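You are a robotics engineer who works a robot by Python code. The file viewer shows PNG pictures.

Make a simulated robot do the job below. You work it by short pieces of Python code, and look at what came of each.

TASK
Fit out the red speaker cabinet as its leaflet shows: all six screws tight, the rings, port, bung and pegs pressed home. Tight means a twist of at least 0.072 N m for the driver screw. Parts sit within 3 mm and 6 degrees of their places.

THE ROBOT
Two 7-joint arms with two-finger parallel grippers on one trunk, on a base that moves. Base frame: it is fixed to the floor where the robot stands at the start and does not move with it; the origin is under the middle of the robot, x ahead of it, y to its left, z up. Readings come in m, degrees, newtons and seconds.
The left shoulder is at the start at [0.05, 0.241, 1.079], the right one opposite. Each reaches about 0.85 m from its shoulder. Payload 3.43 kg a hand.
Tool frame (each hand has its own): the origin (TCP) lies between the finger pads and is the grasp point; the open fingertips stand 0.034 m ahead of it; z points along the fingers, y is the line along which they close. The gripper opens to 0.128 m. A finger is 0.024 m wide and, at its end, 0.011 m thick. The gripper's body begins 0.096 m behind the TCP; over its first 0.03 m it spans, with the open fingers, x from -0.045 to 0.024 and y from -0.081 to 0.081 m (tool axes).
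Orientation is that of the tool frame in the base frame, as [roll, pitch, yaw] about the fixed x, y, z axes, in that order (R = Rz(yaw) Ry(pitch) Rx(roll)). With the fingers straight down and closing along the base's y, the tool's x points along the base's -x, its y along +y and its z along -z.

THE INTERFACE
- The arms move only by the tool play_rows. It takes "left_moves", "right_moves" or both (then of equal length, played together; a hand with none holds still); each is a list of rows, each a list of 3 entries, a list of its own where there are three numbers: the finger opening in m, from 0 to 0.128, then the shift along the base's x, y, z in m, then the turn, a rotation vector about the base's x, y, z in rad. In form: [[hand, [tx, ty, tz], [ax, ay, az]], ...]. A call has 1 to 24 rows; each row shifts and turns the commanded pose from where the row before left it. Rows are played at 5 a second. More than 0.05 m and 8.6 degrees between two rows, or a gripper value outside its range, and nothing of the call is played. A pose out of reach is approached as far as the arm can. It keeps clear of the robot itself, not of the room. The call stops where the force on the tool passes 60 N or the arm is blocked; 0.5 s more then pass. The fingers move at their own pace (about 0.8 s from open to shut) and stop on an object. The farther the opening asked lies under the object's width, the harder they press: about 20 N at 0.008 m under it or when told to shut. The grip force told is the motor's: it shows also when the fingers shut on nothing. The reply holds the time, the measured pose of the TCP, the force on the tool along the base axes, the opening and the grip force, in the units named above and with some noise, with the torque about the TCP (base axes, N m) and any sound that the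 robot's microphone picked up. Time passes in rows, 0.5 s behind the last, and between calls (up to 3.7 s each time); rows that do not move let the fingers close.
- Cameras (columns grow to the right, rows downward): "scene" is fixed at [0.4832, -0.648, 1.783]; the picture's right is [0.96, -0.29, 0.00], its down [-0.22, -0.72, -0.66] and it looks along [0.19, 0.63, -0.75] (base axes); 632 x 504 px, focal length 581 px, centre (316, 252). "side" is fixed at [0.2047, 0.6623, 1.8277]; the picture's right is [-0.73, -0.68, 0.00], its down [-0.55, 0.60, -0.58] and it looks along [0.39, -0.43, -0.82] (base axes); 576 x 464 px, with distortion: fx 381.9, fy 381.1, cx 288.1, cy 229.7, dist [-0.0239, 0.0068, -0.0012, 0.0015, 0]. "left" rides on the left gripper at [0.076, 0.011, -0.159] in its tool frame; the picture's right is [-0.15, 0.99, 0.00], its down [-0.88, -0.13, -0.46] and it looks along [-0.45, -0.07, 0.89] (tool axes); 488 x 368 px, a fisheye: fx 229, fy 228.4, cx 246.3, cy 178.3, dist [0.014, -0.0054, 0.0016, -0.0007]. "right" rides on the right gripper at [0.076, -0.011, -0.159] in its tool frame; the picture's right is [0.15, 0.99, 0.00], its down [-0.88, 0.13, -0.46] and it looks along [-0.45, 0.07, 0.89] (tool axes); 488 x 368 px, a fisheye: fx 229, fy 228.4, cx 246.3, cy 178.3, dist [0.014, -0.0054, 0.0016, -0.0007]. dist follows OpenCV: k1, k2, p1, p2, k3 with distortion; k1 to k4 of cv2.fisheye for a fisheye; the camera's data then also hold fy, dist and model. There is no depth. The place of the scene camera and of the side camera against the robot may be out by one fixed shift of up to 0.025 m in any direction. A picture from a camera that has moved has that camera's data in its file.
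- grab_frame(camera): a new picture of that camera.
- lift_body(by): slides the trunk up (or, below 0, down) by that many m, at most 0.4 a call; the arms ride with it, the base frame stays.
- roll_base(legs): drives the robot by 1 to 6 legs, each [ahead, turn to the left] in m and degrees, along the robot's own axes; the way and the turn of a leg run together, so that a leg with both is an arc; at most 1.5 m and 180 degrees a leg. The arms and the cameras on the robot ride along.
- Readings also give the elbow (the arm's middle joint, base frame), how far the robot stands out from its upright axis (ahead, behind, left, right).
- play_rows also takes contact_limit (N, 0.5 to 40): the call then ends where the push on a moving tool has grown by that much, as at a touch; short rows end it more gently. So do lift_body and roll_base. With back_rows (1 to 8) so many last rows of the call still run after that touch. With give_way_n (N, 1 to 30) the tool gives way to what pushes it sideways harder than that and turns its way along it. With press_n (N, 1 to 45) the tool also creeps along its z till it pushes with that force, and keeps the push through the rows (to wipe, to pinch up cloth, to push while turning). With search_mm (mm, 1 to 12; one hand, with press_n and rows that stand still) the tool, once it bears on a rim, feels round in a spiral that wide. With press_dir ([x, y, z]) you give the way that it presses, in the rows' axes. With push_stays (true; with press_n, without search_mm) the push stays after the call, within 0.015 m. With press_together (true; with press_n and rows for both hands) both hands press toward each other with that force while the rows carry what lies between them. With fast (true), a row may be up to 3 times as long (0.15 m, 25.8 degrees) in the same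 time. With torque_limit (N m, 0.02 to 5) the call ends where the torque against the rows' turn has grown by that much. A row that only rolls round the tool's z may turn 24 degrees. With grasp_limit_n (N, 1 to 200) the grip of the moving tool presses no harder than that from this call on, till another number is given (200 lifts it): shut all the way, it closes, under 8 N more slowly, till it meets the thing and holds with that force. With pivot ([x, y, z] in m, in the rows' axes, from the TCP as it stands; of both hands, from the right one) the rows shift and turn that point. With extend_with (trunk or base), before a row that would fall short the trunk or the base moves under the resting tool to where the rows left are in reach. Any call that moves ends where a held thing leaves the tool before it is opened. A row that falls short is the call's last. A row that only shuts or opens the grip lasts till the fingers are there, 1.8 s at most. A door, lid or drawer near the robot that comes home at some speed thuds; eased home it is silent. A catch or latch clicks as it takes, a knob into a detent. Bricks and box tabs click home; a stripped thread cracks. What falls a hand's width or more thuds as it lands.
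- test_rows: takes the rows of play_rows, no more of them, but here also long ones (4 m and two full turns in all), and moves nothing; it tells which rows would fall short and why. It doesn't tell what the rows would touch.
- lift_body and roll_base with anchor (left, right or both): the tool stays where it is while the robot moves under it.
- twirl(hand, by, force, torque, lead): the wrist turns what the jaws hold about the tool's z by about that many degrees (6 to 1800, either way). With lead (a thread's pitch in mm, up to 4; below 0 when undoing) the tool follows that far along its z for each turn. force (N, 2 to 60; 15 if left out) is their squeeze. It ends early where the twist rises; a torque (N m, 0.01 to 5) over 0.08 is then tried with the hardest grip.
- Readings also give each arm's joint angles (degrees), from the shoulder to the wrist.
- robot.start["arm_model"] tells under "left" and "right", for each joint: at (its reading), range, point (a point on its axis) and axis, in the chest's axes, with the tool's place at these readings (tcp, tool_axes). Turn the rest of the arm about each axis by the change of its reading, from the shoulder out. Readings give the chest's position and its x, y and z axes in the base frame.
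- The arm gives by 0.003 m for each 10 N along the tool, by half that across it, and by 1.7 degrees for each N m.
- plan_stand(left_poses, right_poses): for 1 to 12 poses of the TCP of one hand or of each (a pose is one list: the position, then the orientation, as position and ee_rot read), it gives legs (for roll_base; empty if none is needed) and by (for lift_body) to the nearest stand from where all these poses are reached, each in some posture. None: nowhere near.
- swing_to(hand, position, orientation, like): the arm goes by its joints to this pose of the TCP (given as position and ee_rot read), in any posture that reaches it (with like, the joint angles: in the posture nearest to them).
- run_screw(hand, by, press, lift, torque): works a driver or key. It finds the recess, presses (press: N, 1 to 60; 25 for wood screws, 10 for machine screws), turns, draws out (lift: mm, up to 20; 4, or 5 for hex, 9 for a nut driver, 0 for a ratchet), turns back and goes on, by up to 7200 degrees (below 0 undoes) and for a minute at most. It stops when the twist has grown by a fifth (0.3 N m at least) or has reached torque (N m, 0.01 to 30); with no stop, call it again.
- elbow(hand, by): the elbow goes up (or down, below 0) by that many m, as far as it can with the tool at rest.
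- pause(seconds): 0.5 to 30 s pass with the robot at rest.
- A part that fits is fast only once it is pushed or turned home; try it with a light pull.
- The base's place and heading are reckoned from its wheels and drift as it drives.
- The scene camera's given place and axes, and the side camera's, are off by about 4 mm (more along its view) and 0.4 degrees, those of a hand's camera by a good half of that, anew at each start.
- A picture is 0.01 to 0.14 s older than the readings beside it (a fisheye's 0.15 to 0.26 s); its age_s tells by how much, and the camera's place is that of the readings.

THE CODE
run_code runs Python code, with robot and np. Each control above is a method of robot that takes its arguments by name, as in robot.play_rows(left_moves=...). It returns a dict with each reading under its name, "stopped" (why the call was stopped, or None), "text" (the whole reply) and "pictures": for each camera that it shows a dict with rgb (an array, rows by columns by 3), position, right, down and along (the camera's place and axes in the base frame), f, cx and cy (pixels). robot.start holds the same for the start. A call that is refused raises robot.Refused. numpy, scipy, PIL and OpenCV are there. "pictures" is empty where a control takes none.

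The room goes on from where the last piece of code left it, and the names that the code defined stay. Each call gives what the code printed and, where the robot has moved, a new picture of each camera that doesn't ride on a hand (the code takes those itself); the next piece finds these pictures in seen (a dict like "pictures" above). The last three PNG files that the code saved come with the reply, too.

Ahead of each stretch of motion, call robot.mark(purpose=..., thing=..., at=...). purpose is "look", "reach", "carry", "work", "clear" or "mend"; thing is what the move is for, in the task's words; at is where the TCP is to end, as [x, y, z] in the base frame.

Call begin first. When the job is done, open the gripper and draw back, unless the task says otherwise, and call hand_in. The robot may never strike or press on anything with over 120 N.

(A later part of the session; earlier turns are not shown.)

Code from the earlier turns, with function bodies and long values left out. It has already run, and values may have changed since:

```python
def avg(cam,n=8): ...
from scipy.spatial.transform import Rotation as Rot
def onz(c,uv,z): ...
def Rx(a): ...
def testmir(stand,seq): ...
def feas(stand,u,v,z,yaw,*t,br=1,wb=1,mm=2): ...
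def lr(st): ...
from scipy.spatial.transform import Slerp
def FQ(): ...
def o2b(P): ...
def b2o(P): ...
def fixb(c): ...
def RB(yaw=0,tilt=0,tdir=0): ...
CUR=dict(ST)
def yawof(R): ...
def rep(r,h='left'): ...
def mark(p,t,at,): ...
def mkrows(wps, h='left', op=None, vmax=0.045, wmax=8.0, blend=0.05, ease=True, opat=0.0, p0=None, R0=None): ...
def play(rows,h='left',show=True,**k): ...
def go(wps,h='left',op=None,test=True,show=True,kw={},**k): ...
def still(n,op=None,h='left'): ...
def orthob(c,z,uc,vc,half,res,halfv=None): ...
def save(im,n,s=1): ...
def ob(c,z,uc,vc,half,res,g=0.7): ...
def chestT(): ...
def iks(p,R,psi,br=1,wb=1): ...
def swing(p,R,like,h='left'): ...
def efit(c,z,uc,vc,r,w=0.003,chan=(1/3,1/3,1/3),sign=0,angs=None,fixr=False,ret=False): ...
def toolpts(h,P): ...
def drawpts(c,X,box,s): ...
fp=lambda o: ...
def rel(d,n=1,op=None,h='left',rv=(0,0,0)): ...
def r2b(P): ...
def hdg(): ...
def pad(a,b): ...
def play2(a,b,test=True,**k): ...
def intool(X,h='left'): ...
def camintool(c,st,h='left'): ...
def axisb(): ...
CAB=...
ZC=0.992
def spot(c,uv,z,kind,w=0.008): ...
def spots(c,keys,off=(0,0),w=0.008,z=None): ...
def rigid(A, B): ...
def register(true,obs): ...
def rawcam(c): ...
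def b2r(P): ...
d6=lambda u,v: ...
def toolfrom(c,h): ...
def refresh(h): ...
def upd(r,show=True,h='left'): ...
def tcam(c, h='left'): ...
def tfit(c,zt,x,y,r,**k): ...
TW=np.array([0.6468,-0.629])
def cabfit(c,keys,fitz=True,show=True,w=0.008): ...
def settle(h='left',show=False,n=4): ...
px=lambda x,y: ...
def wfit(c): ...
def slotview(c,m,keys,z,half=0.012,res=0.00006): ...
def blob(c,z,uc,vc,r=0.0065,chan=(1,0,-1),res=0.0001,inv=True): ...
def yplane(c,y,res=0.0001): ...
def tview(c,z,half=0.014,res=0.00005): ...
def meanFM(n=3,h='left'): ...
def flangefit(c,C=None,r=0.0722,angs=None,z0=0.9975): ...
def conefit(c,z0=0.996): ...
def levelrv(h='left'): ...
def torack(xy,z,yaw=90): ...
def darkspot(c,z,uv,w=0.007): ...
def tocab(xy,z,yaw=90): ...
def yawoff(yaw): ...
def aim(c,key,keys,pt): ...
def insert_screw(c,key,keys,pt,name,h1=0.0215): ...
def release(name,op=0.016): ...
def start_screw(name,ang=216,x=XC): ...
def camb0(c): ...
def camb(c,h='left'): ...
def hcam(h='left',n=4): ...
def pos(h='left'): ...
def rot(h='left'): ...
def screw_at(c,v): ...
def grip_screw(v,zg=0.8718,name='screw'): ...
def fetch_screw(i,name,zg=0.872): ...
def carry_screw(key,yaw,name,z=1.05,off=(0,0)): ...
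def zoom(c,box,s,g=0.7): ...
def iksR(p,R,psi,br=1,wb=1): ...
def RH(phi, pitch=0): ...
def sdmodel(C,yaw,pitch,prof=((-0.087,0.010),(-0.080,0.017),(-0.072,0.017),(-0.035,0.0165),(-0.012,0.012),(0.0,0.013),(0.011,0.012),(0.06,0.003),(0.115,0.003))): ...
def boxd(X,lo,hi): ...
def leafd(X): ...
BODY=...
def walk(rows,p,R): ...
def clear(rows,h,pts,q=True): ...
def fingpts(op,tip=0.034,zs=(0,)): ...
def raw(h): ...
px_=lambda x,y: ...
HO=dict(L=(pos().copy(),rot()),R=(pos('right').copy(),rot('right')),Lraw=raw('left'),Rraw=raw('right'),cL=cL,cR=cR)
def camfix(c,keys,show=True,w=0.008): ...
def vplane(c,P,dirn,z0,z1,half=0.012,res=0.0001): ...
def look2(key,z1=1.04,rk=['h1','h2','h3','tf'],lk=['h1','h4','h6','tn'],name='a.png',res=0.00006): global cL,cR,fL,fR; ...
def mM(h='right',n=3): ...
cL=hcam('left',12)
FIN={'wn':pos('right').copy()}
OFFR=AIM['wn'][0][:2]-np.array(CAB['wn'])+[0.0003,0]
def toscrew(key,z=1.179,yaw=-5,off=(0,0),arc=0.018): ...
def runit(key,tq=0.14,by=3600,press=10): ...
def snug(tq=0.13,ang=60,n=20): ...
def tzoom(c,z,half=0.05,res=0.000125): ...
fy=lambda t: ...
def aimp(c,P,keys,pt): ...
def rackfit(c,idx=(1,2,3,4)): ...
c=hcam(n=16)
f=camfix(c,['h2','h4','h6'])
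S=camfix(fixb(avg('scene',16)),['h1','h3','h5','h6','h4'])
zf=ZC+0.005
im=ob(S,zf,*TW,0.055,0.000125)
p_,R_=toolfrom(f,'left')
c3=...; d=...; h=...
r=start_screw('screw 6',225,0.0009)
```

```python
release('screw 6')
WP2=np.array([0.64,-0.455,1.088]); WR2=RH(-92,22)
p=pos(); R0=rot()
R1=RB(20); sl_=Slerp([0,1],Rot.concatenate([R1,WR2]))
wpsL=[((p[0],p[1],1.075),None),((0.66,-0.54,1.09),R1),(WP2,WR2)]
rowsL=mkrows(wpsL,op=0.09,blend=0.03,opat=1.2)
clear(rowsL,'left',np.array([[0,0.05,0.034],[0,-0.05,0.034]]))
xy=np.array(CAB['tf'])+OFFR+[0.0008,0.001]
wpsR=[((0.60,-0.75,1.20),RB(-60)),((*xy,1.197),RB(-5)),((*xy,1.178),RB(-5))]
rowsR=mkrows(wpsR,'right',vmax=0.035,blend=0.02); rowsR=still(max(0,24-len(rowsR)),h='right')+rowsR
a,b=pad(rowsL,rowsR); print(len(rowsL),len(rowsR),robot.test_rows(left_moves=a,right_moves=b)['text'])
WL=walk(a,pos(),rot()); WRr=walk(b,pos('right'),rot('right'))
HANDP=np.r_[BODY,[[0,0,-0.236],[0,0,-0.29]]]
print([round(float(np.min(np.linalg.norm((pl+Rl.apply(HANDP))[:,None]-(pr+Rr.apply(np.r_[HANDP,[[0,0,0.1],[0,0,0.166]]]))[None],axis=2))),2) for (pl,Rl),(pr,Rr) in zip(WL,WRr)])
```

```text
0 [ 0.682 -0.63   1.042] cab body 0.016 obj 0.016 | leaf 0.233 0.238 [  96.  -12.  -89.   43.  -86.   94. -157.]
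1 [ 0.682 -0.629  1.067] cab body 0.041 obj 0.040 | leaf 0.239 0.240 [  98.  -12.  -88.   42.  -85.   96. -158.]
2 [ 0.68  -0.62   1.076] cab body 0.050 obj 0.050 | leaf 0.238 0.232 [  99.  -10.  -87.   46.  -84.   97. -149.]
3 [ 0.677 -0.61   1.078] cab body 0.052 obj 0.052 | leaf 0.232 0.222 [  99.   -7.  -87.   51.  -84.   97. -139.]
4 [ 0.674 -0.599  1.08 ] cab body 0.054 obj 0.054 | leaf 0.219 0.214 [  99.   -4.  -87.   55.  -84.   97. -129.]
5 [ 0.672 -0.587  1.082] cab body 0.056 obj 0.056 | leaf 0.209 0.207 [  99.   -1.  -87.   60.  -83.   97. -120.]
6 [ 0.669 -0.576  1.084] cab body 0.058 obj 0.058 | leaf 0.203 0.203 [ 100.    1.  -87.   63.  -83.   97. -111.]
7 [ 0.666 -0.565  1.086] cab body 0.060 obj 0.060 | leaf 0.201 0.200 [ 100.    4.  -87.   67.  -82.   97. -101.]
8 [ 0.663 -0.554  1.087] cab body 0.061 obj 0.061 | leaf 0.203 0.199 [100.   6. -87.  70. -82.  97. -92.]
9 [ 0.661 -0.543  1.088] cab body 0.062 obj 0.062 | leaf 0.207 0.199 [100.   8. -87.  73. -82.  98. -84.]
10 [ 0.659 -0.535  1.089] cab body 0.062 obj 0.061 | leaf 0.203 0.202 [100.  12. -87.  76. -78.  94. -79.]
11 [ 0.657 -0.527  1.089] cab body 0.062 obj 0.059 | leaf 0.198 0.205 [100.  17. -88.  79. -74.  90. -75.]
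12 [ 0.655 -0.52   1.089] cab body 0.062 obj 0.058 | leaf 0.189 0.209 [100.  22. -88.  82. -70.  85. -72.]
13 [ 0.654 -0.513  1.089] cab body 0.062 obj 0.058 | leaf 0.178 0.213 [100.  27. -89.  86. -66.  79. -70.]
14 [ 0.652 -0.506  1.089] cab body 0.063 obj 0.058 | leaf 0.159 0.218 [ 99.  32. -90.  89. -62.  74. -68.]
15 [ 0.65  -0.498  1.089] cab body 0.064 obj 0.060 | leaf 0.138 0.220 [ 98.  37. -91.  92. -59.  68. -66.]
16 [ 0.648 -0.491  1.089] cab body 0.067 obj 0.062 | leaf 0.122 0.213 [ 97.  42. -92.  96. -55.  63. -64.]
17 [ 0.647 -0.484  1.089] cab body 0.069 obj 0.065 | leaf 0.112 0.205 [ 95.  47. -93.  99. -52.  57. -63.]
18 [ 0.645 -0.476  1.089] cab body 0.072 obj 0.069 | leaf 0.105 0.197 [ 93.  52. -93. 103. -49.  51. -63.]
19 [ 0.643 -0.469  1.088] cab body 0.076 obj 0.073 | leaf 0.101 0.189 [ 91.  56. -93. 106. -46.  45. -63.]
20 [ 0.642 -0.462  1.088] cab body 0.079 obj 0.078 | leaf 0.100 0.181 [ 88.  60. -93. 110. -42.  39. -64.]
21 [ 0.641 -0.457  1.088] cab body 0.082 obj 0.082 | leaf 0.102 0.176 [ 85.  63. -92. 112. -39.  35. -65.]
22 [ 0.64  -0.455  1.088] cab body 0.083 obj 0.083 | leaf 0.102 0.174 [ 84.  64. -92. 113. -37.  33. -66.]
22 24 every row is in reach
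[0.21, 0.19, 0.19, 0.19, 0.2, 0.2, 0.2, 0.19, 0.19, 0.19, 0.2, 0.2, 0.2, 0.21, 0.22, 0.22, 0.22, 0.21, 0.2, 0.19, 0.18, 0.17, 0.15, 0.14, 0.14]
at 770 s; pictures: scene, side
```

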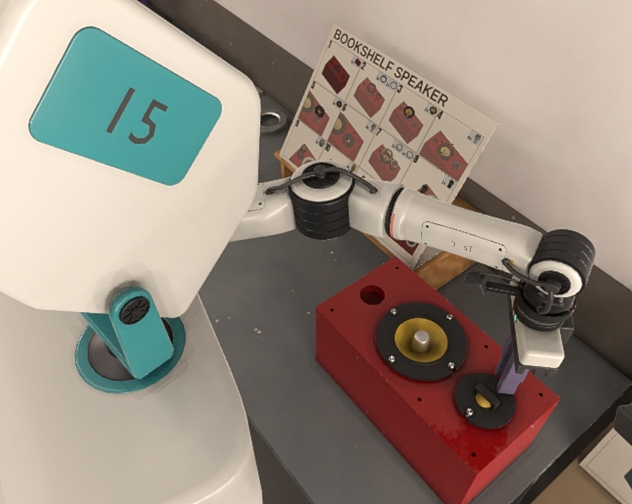

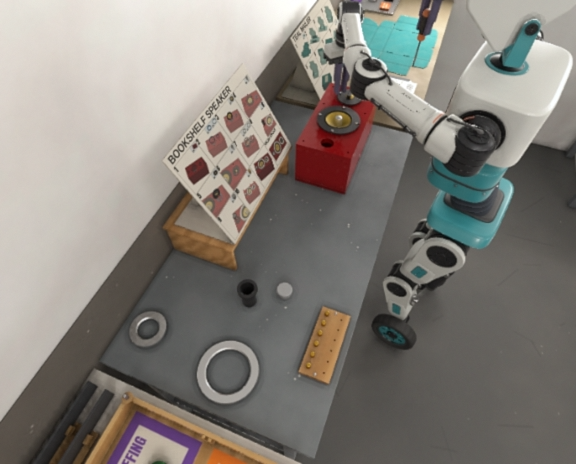

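```python
mark('carry','screwdriver',(*xy,1.178))
r=play2(rowsL,rowsR)
upd(robot.pause(seconds=0.5),False)
look2('tf',1.05,rk=['h1','h3','h5'],lk=['h3','h4','h5','h6']); save(cL['rgb'],'b.png',2)
```

```text
t 775.5 stop: None | p [ 0.6438 -0.4549  1.0859] rpy [ 0.3 68.2 88. ] open 0.0895 grip 0.1 F [-1.2 -0.2  0.9] M [-0.028  0.011 -0.01 ] 
   q [57.9, 60.7, -60.6, 112.1, -55.9, 42.9, -52.4] elb [0.48 0.01 1.14] chest [ 0.1773 -0.4373  1.2262]
   * left joints allow a turn about the tool's z of : [130.0, -290.0]
   * right joints allow a turn about the tool's z of : [330.0, -30.0]
   * stops so far : 1
t None stop: None | p [ 0.6829 -0.6317  1.1771] rpy [-0.1  0.  -4.7] open 0.0294 grip 20.2 F [0.6 1.  0.1] M [-0.013 -0.006 -0.01 ] 
   q [111.4, 12.9, -90.8, 61.7, -73.3, 103.3, -137.3] elb [ 0.44 -0.8   1.34] chest [ 0.1773 -0.4373  1.2262]
cab du,dv mm [2.51 8.33] deg -1.02 dz 4.9 {'h3': [-3.37, -0.07], 'h4': [0.19, 2.14], 'h5': [1.6, -0.01], 'h6': [-0.15, -0.28]}
cab du,dv mm [-1.59 -2.  ] deg 0.448 dz -1.08 {'h1': [0.09, 0.09], 'h3': [-0.42, -0.5], 'h5': [0.17, 0.15]}
at 776 s; pictures: scene, side, a.png, b.png
```

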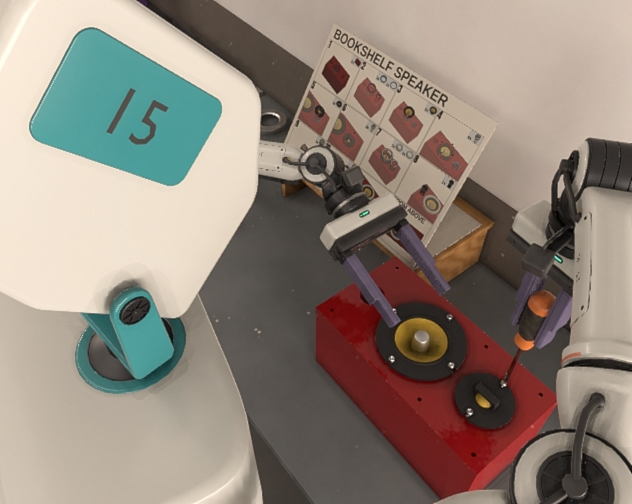

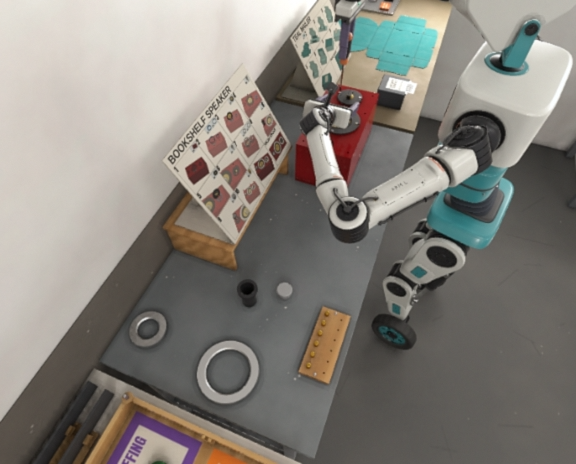

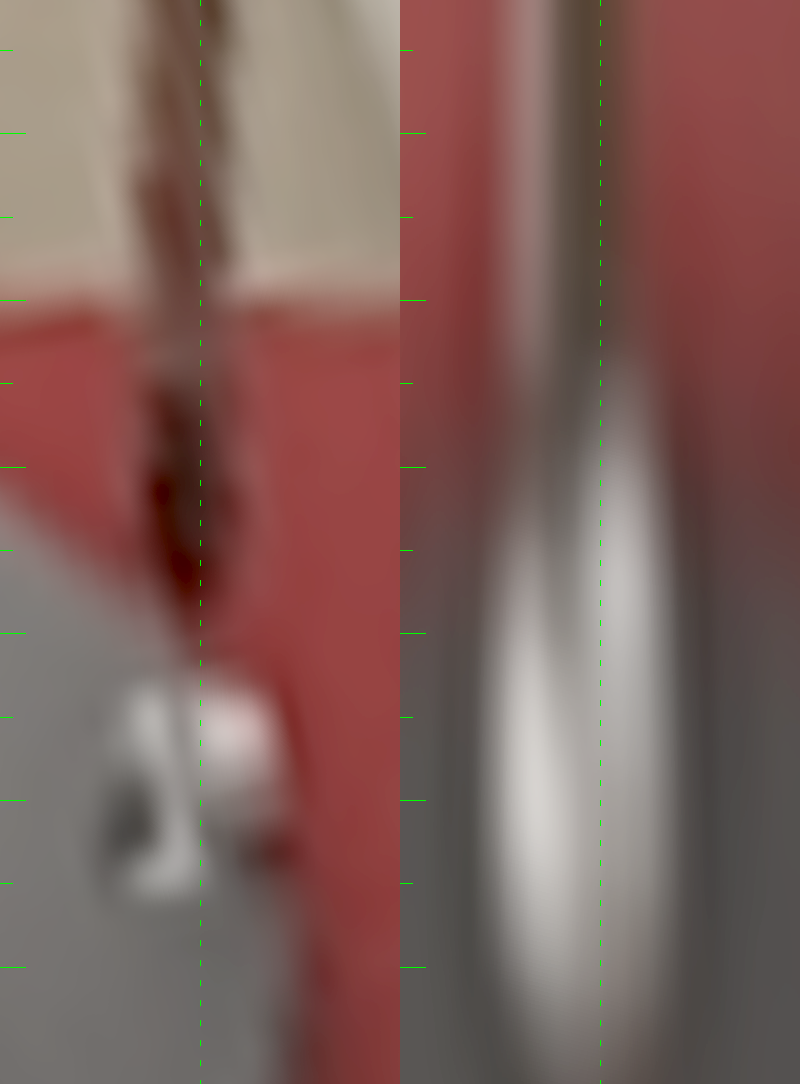

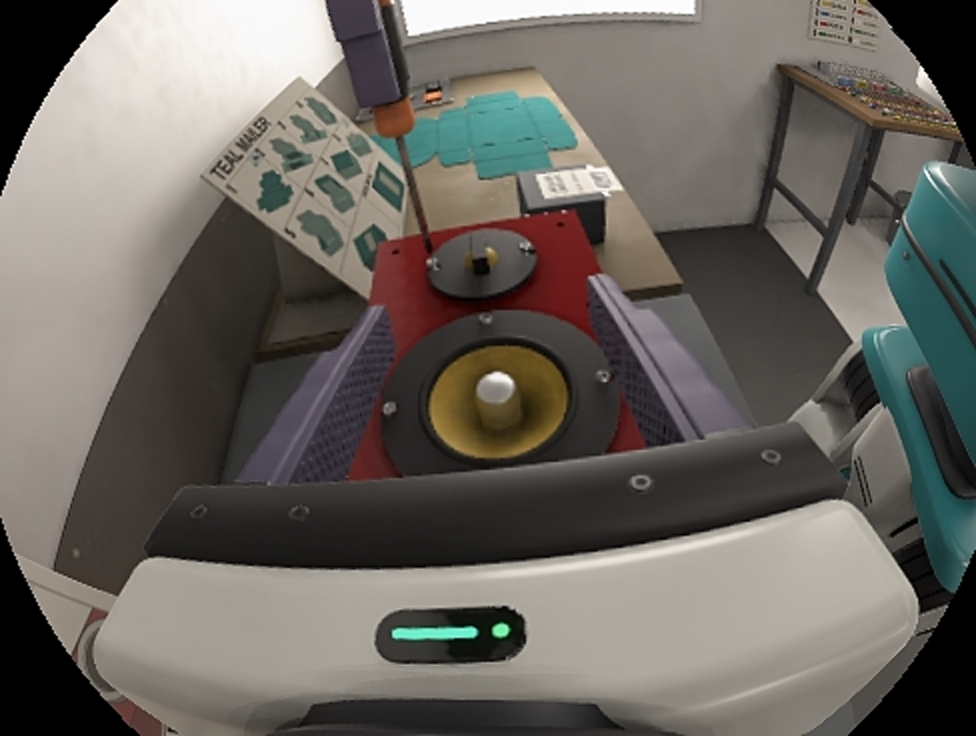

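```python
def runit(key,tq=0.14,by=3600,press=10):
    mark('work','screw',pos('right')-[0,0,0.012])
    r=upd(robot.run_screw(hand='right',by=by,press=press,lift=5,torque=tq),True,'right'); FIN[key]=pos('right').copy()
    c=hcam('left',12); f=camfix(c,['h5','h6'],show=False); save(vplane(f,CAB[key],(1,0),0.985,1.05,res=0.00008),'a.png'); return r
r=runit('tf')
```

```text
t 838.2 stop: None | p [ 0.6815 -0.6312  1.1713] rpy [-0.1 -0.  73.1] open 0.0294 grip 19.5 F [-0.2 -0.5 -1.2] M [ 0.006 -0.013 -0.01 ] 
   q [117.8, 12.7, -103.9, 63.4, -62.7, 95.9, 143.0] elb [ 0.43 -0.79  1.37] chest [ 0.1771 -0.4358  1.2276]
   * stops so far : 1
   * turned : 1028.0
at 838 s; pictures: scene, side, a.png
```

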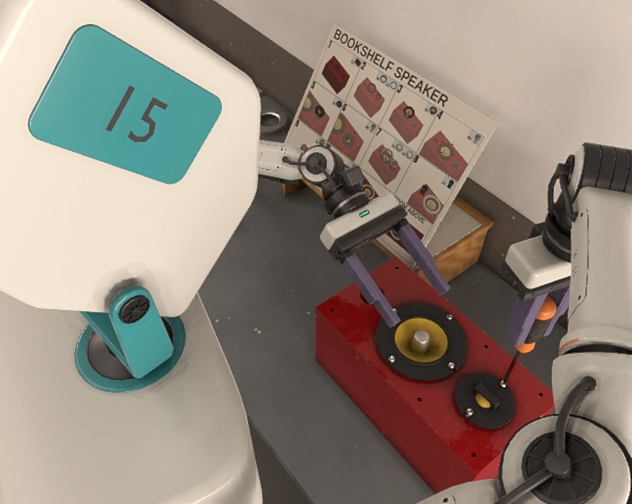

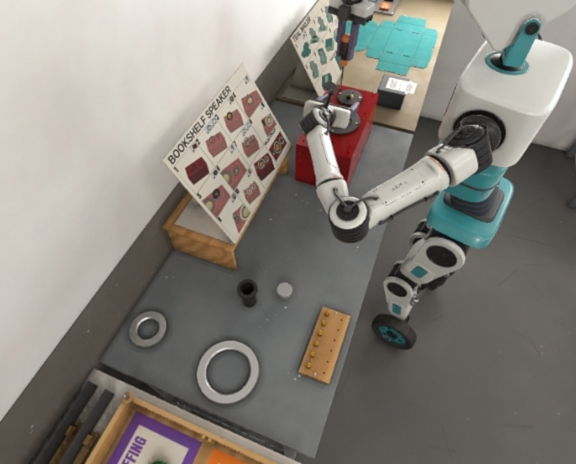

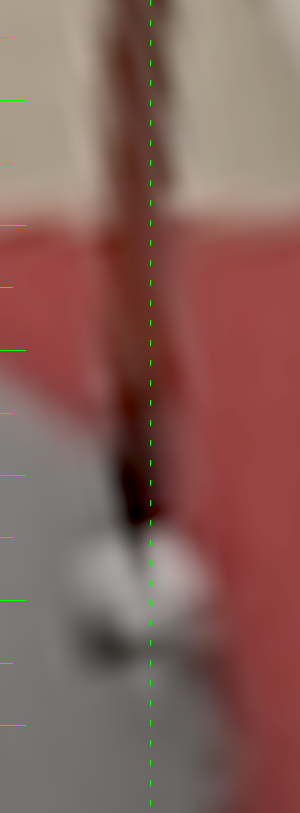

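```python
def finish(key):
    r=runit(key)
    if r['stopped']=='the twist has grown':
        j=CUR['right_joint angles'][6]
        r=snug() if j<105 else snug(ang=max(6,166-j),n=int(max(6,166-j)/3))
    return r
r=finish('tf')
```

```text
t 869.6 stop: the twist has grown | p [ 0.681  -0.6288  1.164 ] rpy [  0.4  -0.7 -54. ] open 0.0294 grip 19.6 F [-0.4  0.1 -0.6] M [ 0.019 -0.007  0.01 ] 
   q [108.2, 14.4, -87.7, 65.7, -77.2, 102.8, -85.6] elb [ 0.45 -0.8   1.33] chest [ 0.1771 -0.4384  1.2299]
   * stops so far : 1
   * turned : 577.0
t 871.4 stop: stopped in row 6 (right hand): the torque grew by the amount asked; the commanded pose is now the measured one | p [ 0.6807 -0.6293  1.1646] rpy [  0.3  -0.5 -62.4] open 0.0294 grip 20.1 F [ 1.1 -0.3 -0.5] M [-0.055 -0.032  0.   ] 
   q [108.3, 14.2, -88.1, 65.2, -76.8, 102.8, -77.5] elb [ 0.44 -0.8   1.33] chest [ 0.1771 -0.4384  1.2299]
   * right joints allow a turn about the tool's z of : [270.0, -90.0]
   * stops so far : 1
   * stopped in row 6 (right hand) : the torque grew by the amount asked; the commanded pose is now the measured one
turned 8.39694338758315
at 871 s; pictures: scene, side, a.png
```

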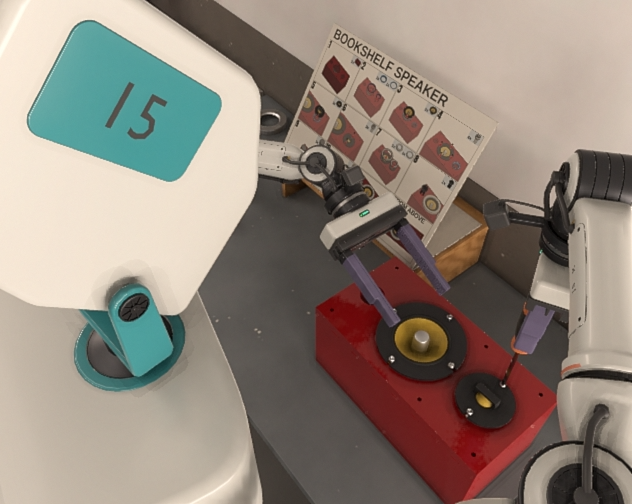

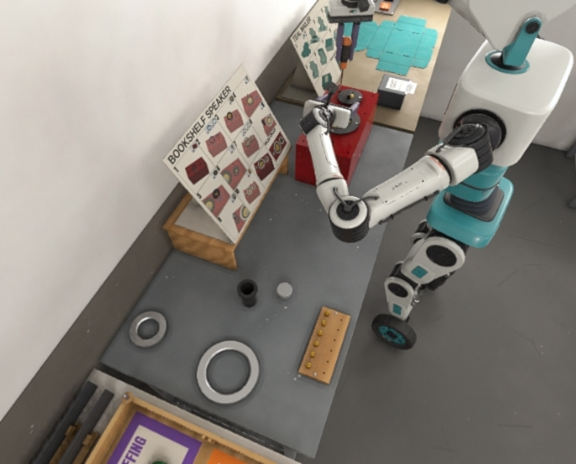

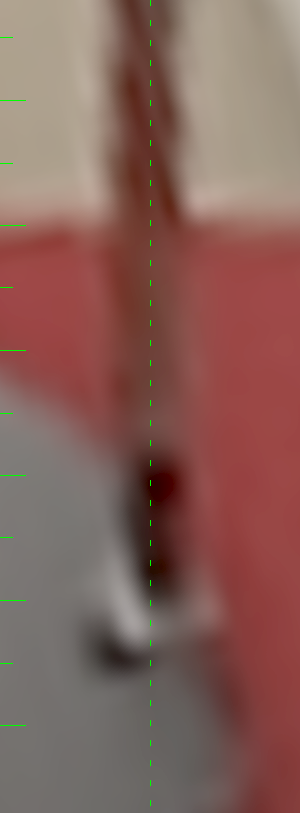

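```python
r=toscrew('tn',z=1.178,off=(0.001,0.0016),arc=0.02)
look2('tn',1.05,rk=['h1','h3','h5'],lk=['h5','h6'])
```

```text
t 873.8 stop: None | p [ 0.6108 -0.6318  1.1775] rpy [-0.1  0.2 -5.3] open 0.0294 grip 20.2 F [ 0.7 -0.1 -1.5] M [0.015 0.037 0.01 ] 
   q [114.6, 23.3, -90.5, 84.2, -68.0, 101.4, -124.3] elb [ 0.41 -0.85  1.35] chest [ 0.179  -0.4375  1.2253]
   * right joints allow a turn about the tool's z of : [320.0, -50.0]
   * stops so far : 1
cab du,dv mm [-0.44  2.91] deg -0.329 dz -0.02 {'h5': [0.0, 0.0], 'h6': [-0.0, 0.0]}
cab du,dv mm [-1.02 -3.57] deg 0.1 dz -0.8 {'h1': [0.07, -0.02], 'h3': [-0.17, 0.06], 'h5': [0.09, -0.05]}
at 874 s; pictures: scene, side, a.png
```

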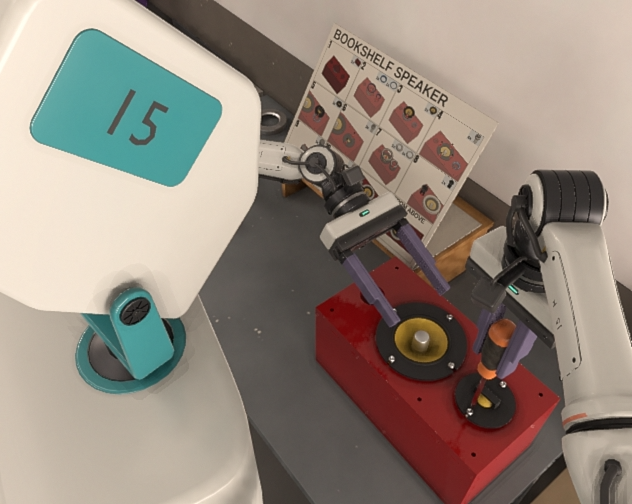

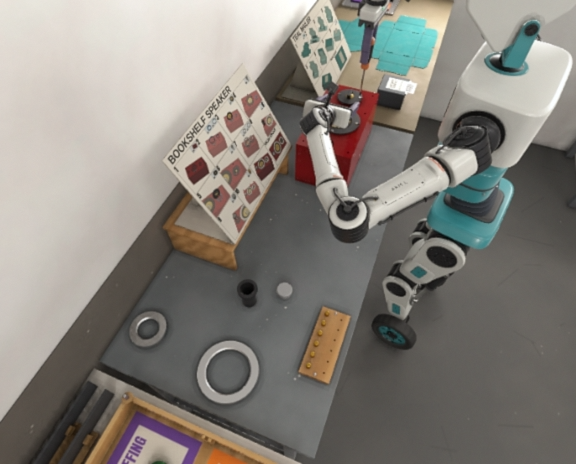

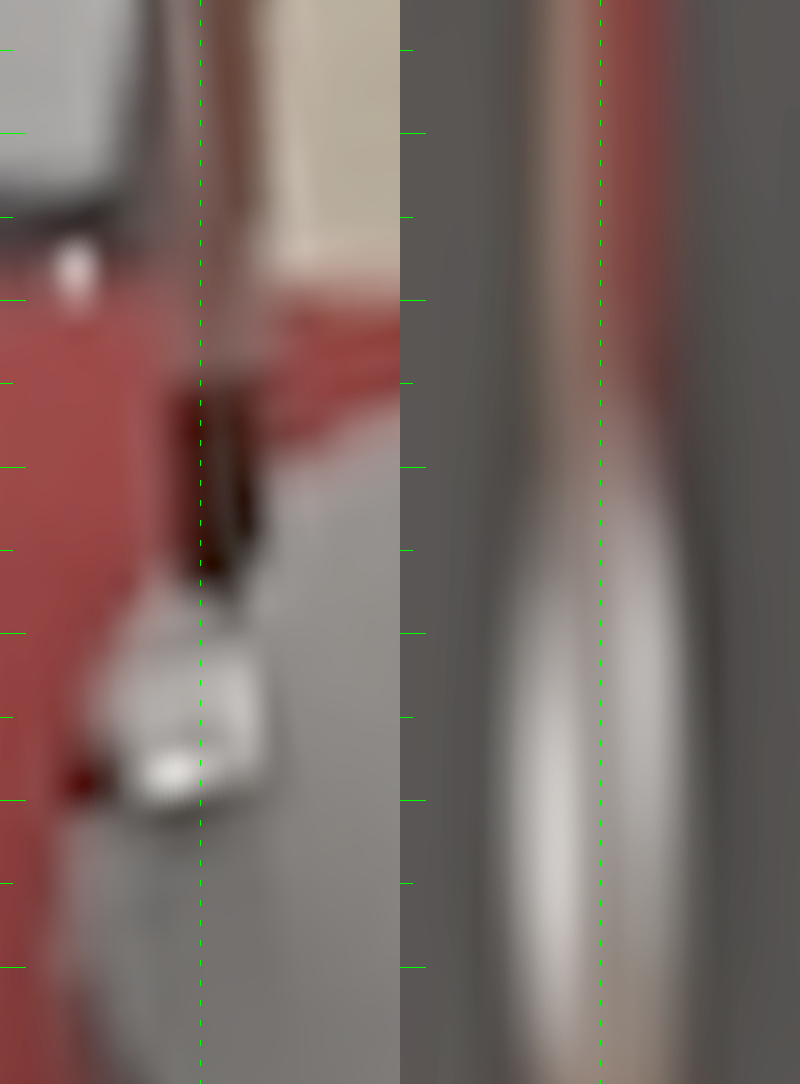

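```python
r=play(rel((-0.0012,-0.0002,-0.001),1,h='right'),'right')
r=finish('tn')
```

```text
t 874.8 stop: None | p [ 0.6093 -0.632   1.1764] rpy [-0.   0.3 -5.4] open 0.0294 grip 20.5 F [ 0.1 -0.4 -0.7] M [ 0.008 -0.035  0.04 ] 
   q [114.5, 23.6, -90.5, 84.6, -68.0, 101.3, -124.2] elb [ 0.41 -0.85  1.34] chest [ 0.1789 -0.4376  1.2253]
   * right joints allow a turn about the tool's z of : [320.0, -50.0]
   * stops so far : 1
t 937.3 stop: None | p [ 0.6091 -0.6312  1.1701] rpy [ 0.1 -0.5 79.5] open 0.0294 grip 19.9 F [ 0.8 -0.6 -1. ] M [-0.026 -0.011 -0.02 ] 
   q [128.0, 22.3, -110.3, 86.2, -54.8, 88.6, 145.1] elb [ 0.38 -0.83  1.4 ] chest [ 0.1789 -0.4375  1.2256]
   * stops so far : 1
   * turned : 1028.0
at 937 s; pictures: scene, side, a.png
```

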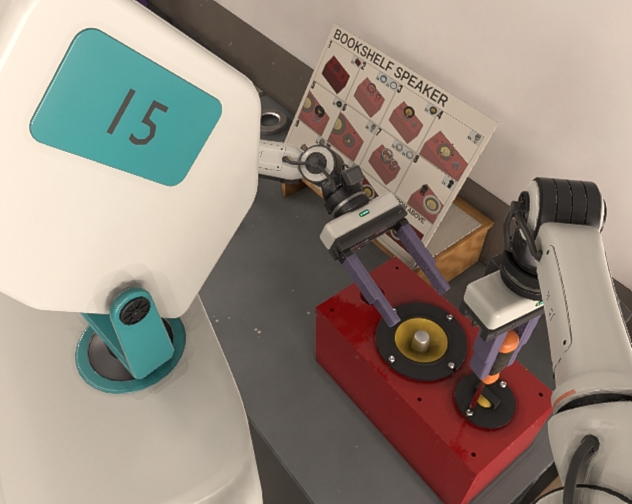

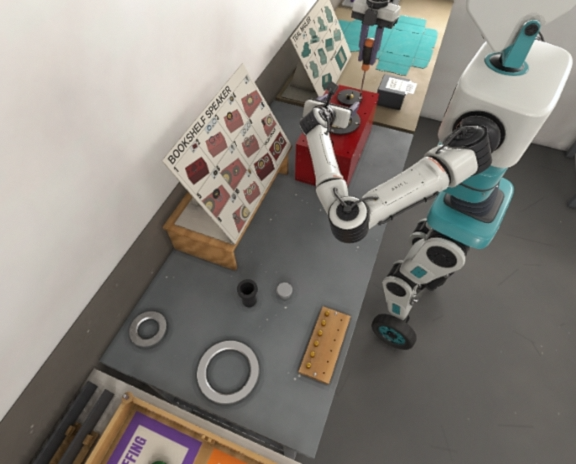

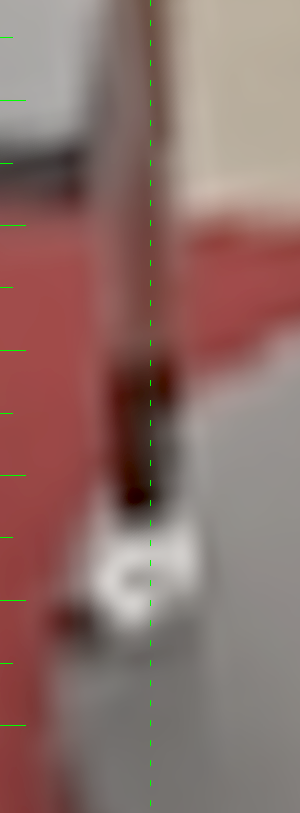

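```python
r=finish('tn')
```

```text
t 962.5 stop: the twist has grown | p [ 0.6077 -0.6304  1.1637] rpy [-0.4 -0.3 92.8] open 0.0294 grip 20.2 F [0.  0.1 0.2] M [-0.007 -0.072  0.02 ] 
   q [127.0, 22.7, -110.1, 88.0, -56.3, 87.4, 133.1] elb [ 0.38 -0.84  1.4 ] chest [ 0.1776 -0.4374  1.2285]
   * stops so far : 1
   * turned : 504.0
t 964.0 stop: stopped in row 5 (right hand): the torque grew by the amount asked; the commanded pose is now the measured one | p [ 0.6081 -0.6322  1.163 ] rpy [-0.4 -0.5 88.2] open 0.0294 grip 20.3 F [-1.6  0.2  0.8] M [0.046 0.036 0.02 ] 
   q [127.2, 22.7, -110.6, 87.9, -55.8, 87.1, 137.3] elb [ 0.39 -0.83  1.4 ] chest [ 0.1776 -0.4374  1.2285]
   * right joints allow a turn about the tool's z of : [50.0, -320.0]
   * stops so far : 1
   * stopped in row 5 (right hand) : the torque grew by the amount asked; the commanded pose is now the measured one
turned 4.522352491678902
at 964 s; pictures: scene, side, a.png
```

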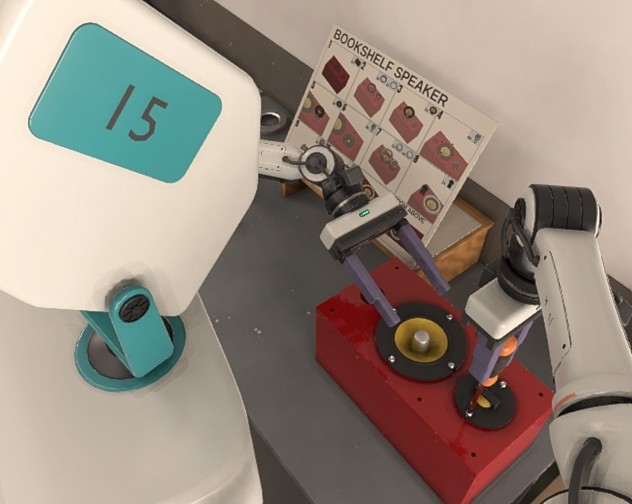

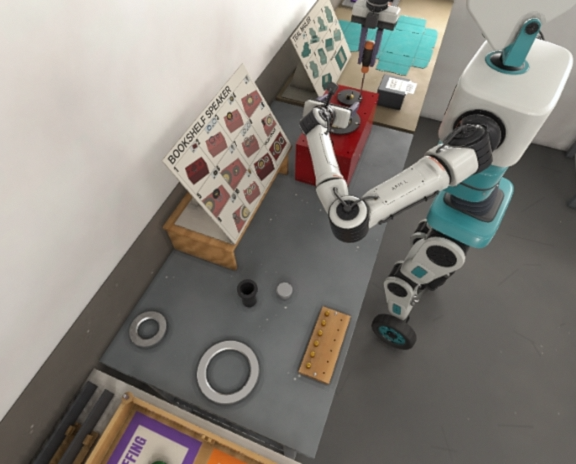

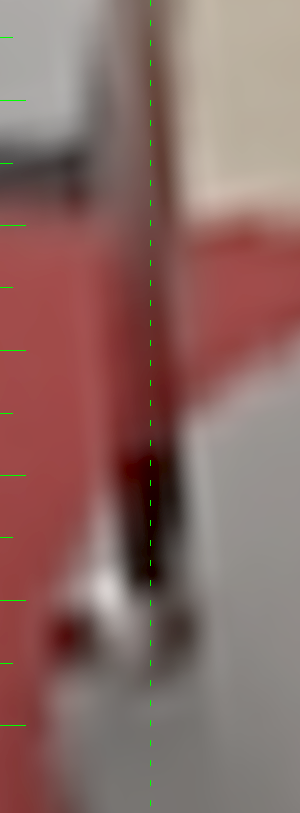

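```python
pR=pos('right'); tgtR=np.array([pR[0],pR[1],1.204]); dH=tgtR-HO['R'][0]
tgtL=HO['L'][0]+dH; RLh=HO['L'][1]; preL=tgtL-RLh.apply([0,0,0.055])
y0=yawof(rot('right'))[2]; turn=(-5.2-y0)%360; print(turn,tgtL,preL)
lv=levelrv('right')
rowsR=rel((0,0,0.008),1,h='right')+rel((0,0,tgtR[2]-pR[2]-0.008),2,h='right',rv=np.array(lv)+[0,0,14])+rel((0,0,0),11,h='right',rv=(0,0,turn-14))
rowsL=mkrows([(preL-RLh.apply([0,0,0.03])+[0,0,-0.003],RLh),(preL,RLh)],op=0.05,vmax=0.012,blend=0.02)
print(len(rowsR),len(rowsL))
mark('carry','screwdriver',tgtR)
r=play2(rowsL,rowsR)
cL=settle(n=8); cR=hcam('right',8)
XS=toolpts('right',[[0,0,z] for z in(-0.038,0.0,0.034,0.054,0.066,0.1,0.166)])
save(drawpts(cL,XS,(170,10,330,250),4),'a.png'); save(zoom(cR,(170,60,400,250),4),'b.png'); print(intool(XS))
```

```text
266.566719224196 [ 0.6156 -0.604   1.1492] [ 0.625  -0.5498  1.1491]
14 12
t 967.3 stop: None | p [ 0.6273 -0.5521  1.1481] rpy [-26.8  89.9  53.3] open 0.0495 grip 0.1 F [ 0.3 -0.  -1. ] M [-0.006  0.013 -0.03 ] 
   q [51.6, 41.6, -53.6, 103.8, -43.3, 39.4, -67.7] elb [ 0.51 -0.07  1.08] chest [ 0.1782 -0.4366  1.2288]
   * left joints allow a turn about the tool's z of : [120.0, -320.0]
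   * right joints allow a turn about the tool's z of : [320.0, -50.0]
   * stops so far : 1
t None stop: None | p [ 0.6082 -0.6322  1.2042] rpy [ 0.   0.2 -5.3] open 0.0294 grip 20.0 F [ 0.3 -0.  -0.7] M [-0.007 -0.019 -0.03 ] 
   q [116.8, 22.9, -89.4, 82.1, -66.3, 103.9, -124.9] elb [ 0.41 -0.84  1.36] chest [ 0.1782 -0.4366  1.2288]
[[ 0.0942  0.0051  0.0822]
 [ 0.0562  0.0052  0.0822]
 [ 0.0222  0.0054  0.0823]
 [ 0.0022  0.0055  0.0823]
 [-0.0098  0.0055  0.0823]
 [-0.0438  0.0056  0.0824]
 [-0.1097  0.0059  0.0824]]
at 968 s; pictures: scene, side, a.png, b.png
```

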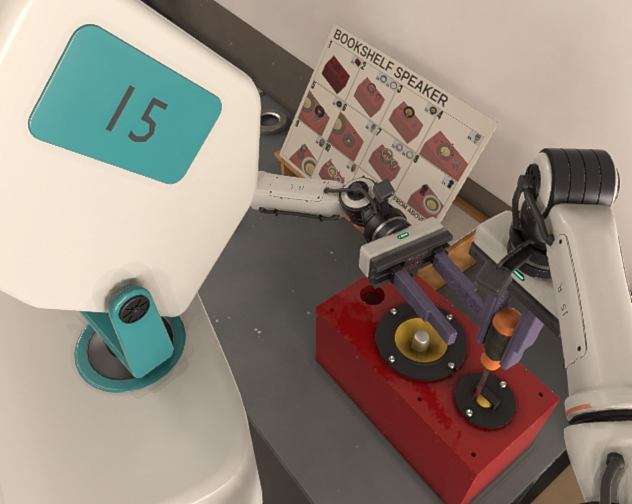

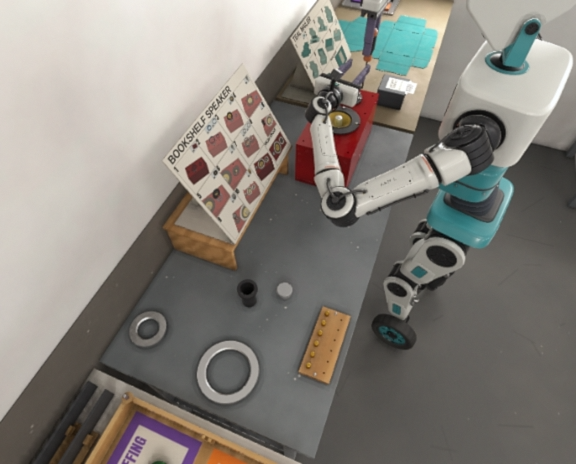

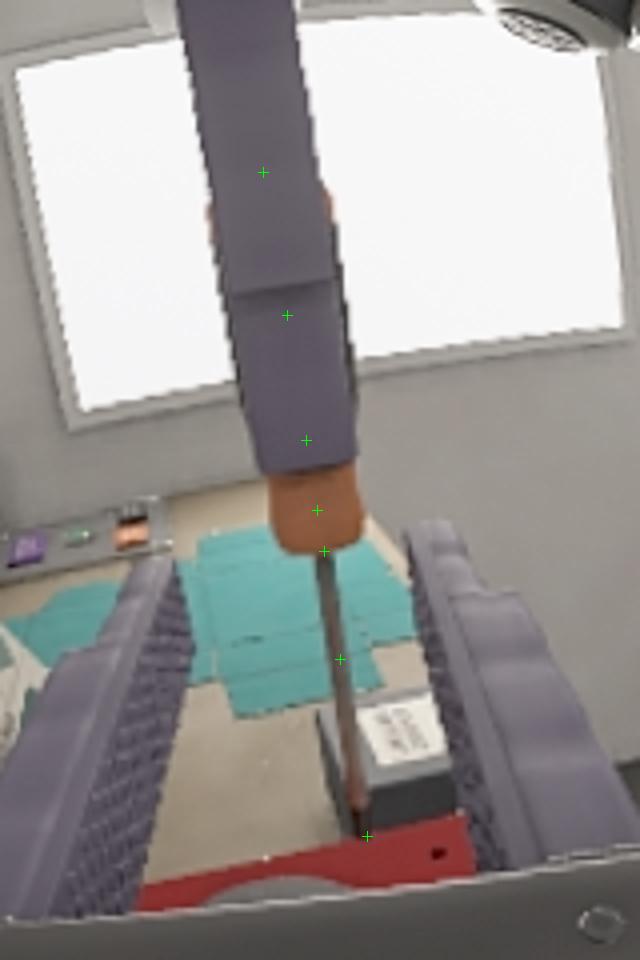

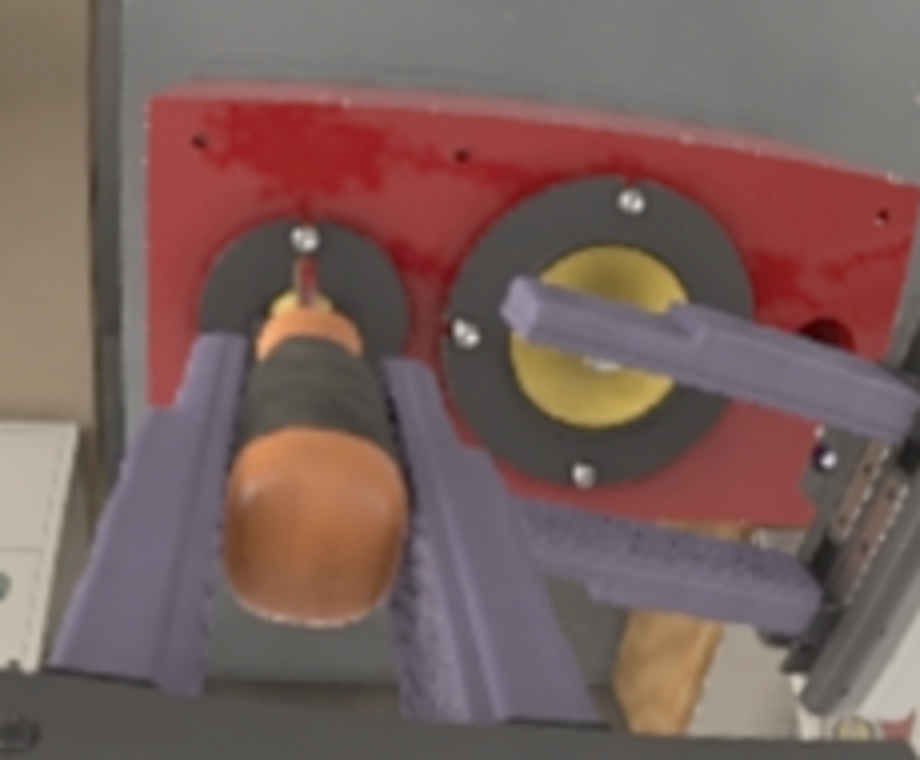

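```python
d=rot().apply([0.001,0.0047,0.0572])
mark('reach','screwdriver',pos()+d)
r=go([(pos()+d,None)],vmax=0.018,op=0.04)
cL=settle(n=8); cR=hcam('right',8)
save(np.hstack([zoom(HO['cL'],(200,100,300,200),6),zoom(cL,(200,100,300,200),6)]),'a.png')
save(np.hstack([zoom(HO['cR'],(200,100,300,200),6),zoom(cR,(200,100,300,200),6)]),'b.png')
```

```text
t 969.1 stop: None | p [ 0.6126 -0.6069  1.1506] rpy [-0.4 89.9 79.7] open 0.0396 grip 0.1 F [ 1.1 -0.8  0. ] M [ 0.06  -0.013 -0.02 ] 
   q [55.7, 34.3, -59.6, 102.6, -49.2, 32.6, -62.9] elb [ 0.53 -0.11  1.09] chest [ 0.178  -0.4366  1.2288]
   * left joints allow a turn about the tool's z of : [120.0, -320.0]
   * stops so far : 1
at 970 s; pictures: scene, side, a.png, b.png
```

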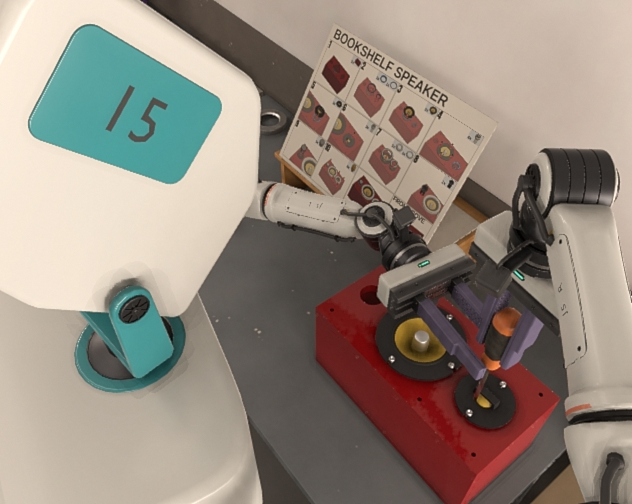

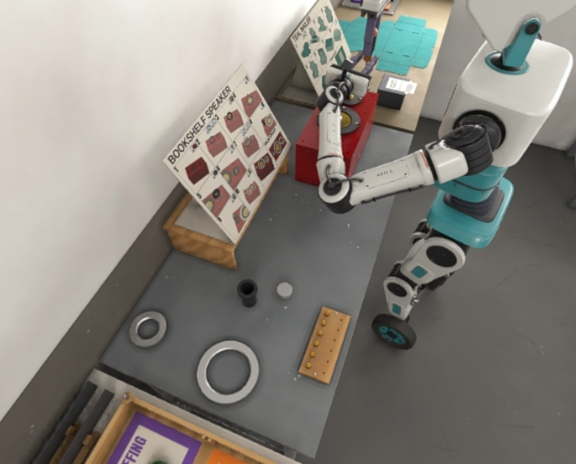

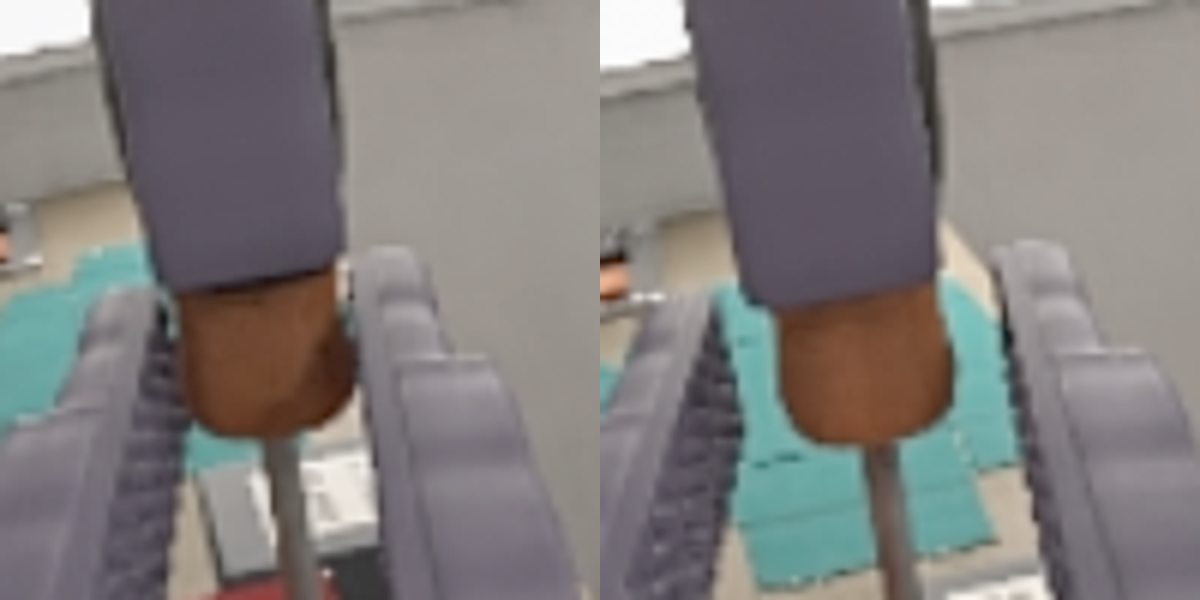

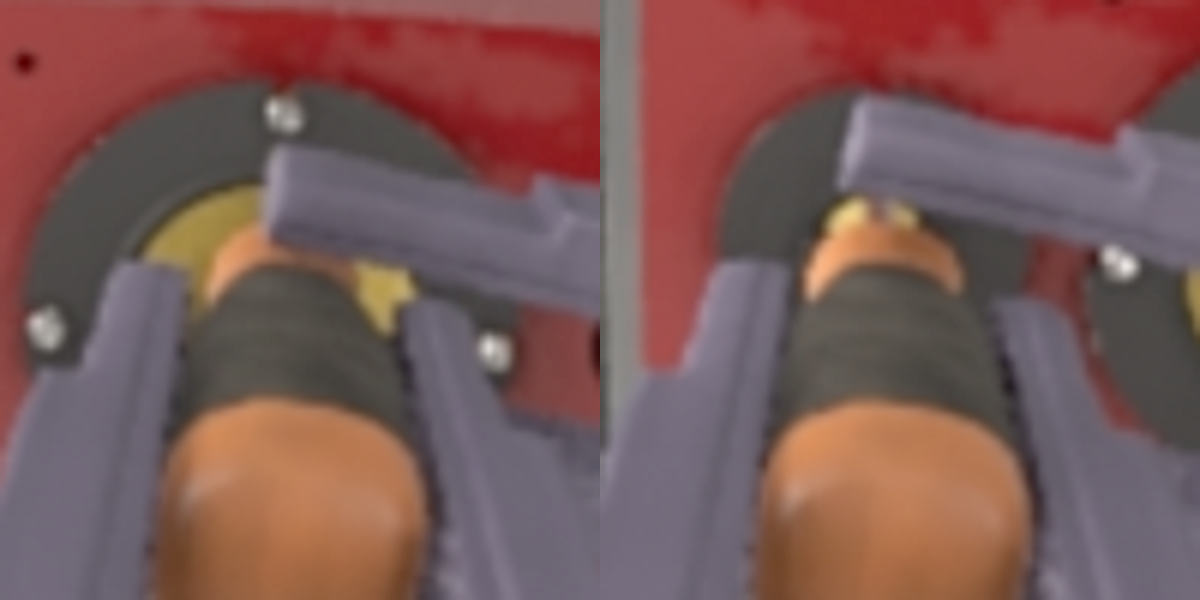

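```python
Tr=tcam(cR,'right'); print(onz(Tr,[(200+268/6-.5,100+190/6-.5),(200+245/6-.5,100+145/6-.5)],0.042))
d=rot().apply([0,0,-0.0025])
r=play(rel(d,1)+still(1)+still(2,op=0.0)); rep({},'right')
cL=hcam('left',8); cR=hcam('right',8)
save(np.hstack([zoom(HO['cR'],(200,100,300,200),6),zoom(cR,(200,100,300,200),6)]),'b.png')
```

```text
[[ 0.0215 -0.0048  0.042 ]
 [ 0.0279 -0.0092  0.042 ]]
t 971.4 stop: None | p [ 0.6127 -0.6065  1.1508] rpy [-23.5  89.9  56.6] open 0.0262 grip 20.0 F [-1.1  0.8 -0.1] M [-0.028  0.011  0.02 ] 
   q [55.5, 34.6, -59.3, 102.8, -49.0, 32.8, -63.1] elb [ 0.53 -0.1   1.08] chest [ 0.178  -0.4366  1.2288]
   * left_mean force : [-0.07, -0.13, -0.09]
   * right_mean force : [0.05, -0.06, -0.54]
   * left joints allow a turn about the tool's z of : [120.0, -320.0]
   * stops so far : 1
t None stop: None | p [ 0.6078 -0.6323  1.2051] rpy [ 0.1  0.1 -5.6] open 0.0294 grip 20.4 F [ 0.7  0.6 -0.9] M [ 0.009 -0.004  0.   ] 
   q [116.8, 22.9, -89.4, 82.2, -66.3, 103.9, -124.7] elb [ 0.41 -0.84  1.36] chest [ 0.178  -0.4366  1.2288]
at 971 s; pictures: scene, side, b.png
```

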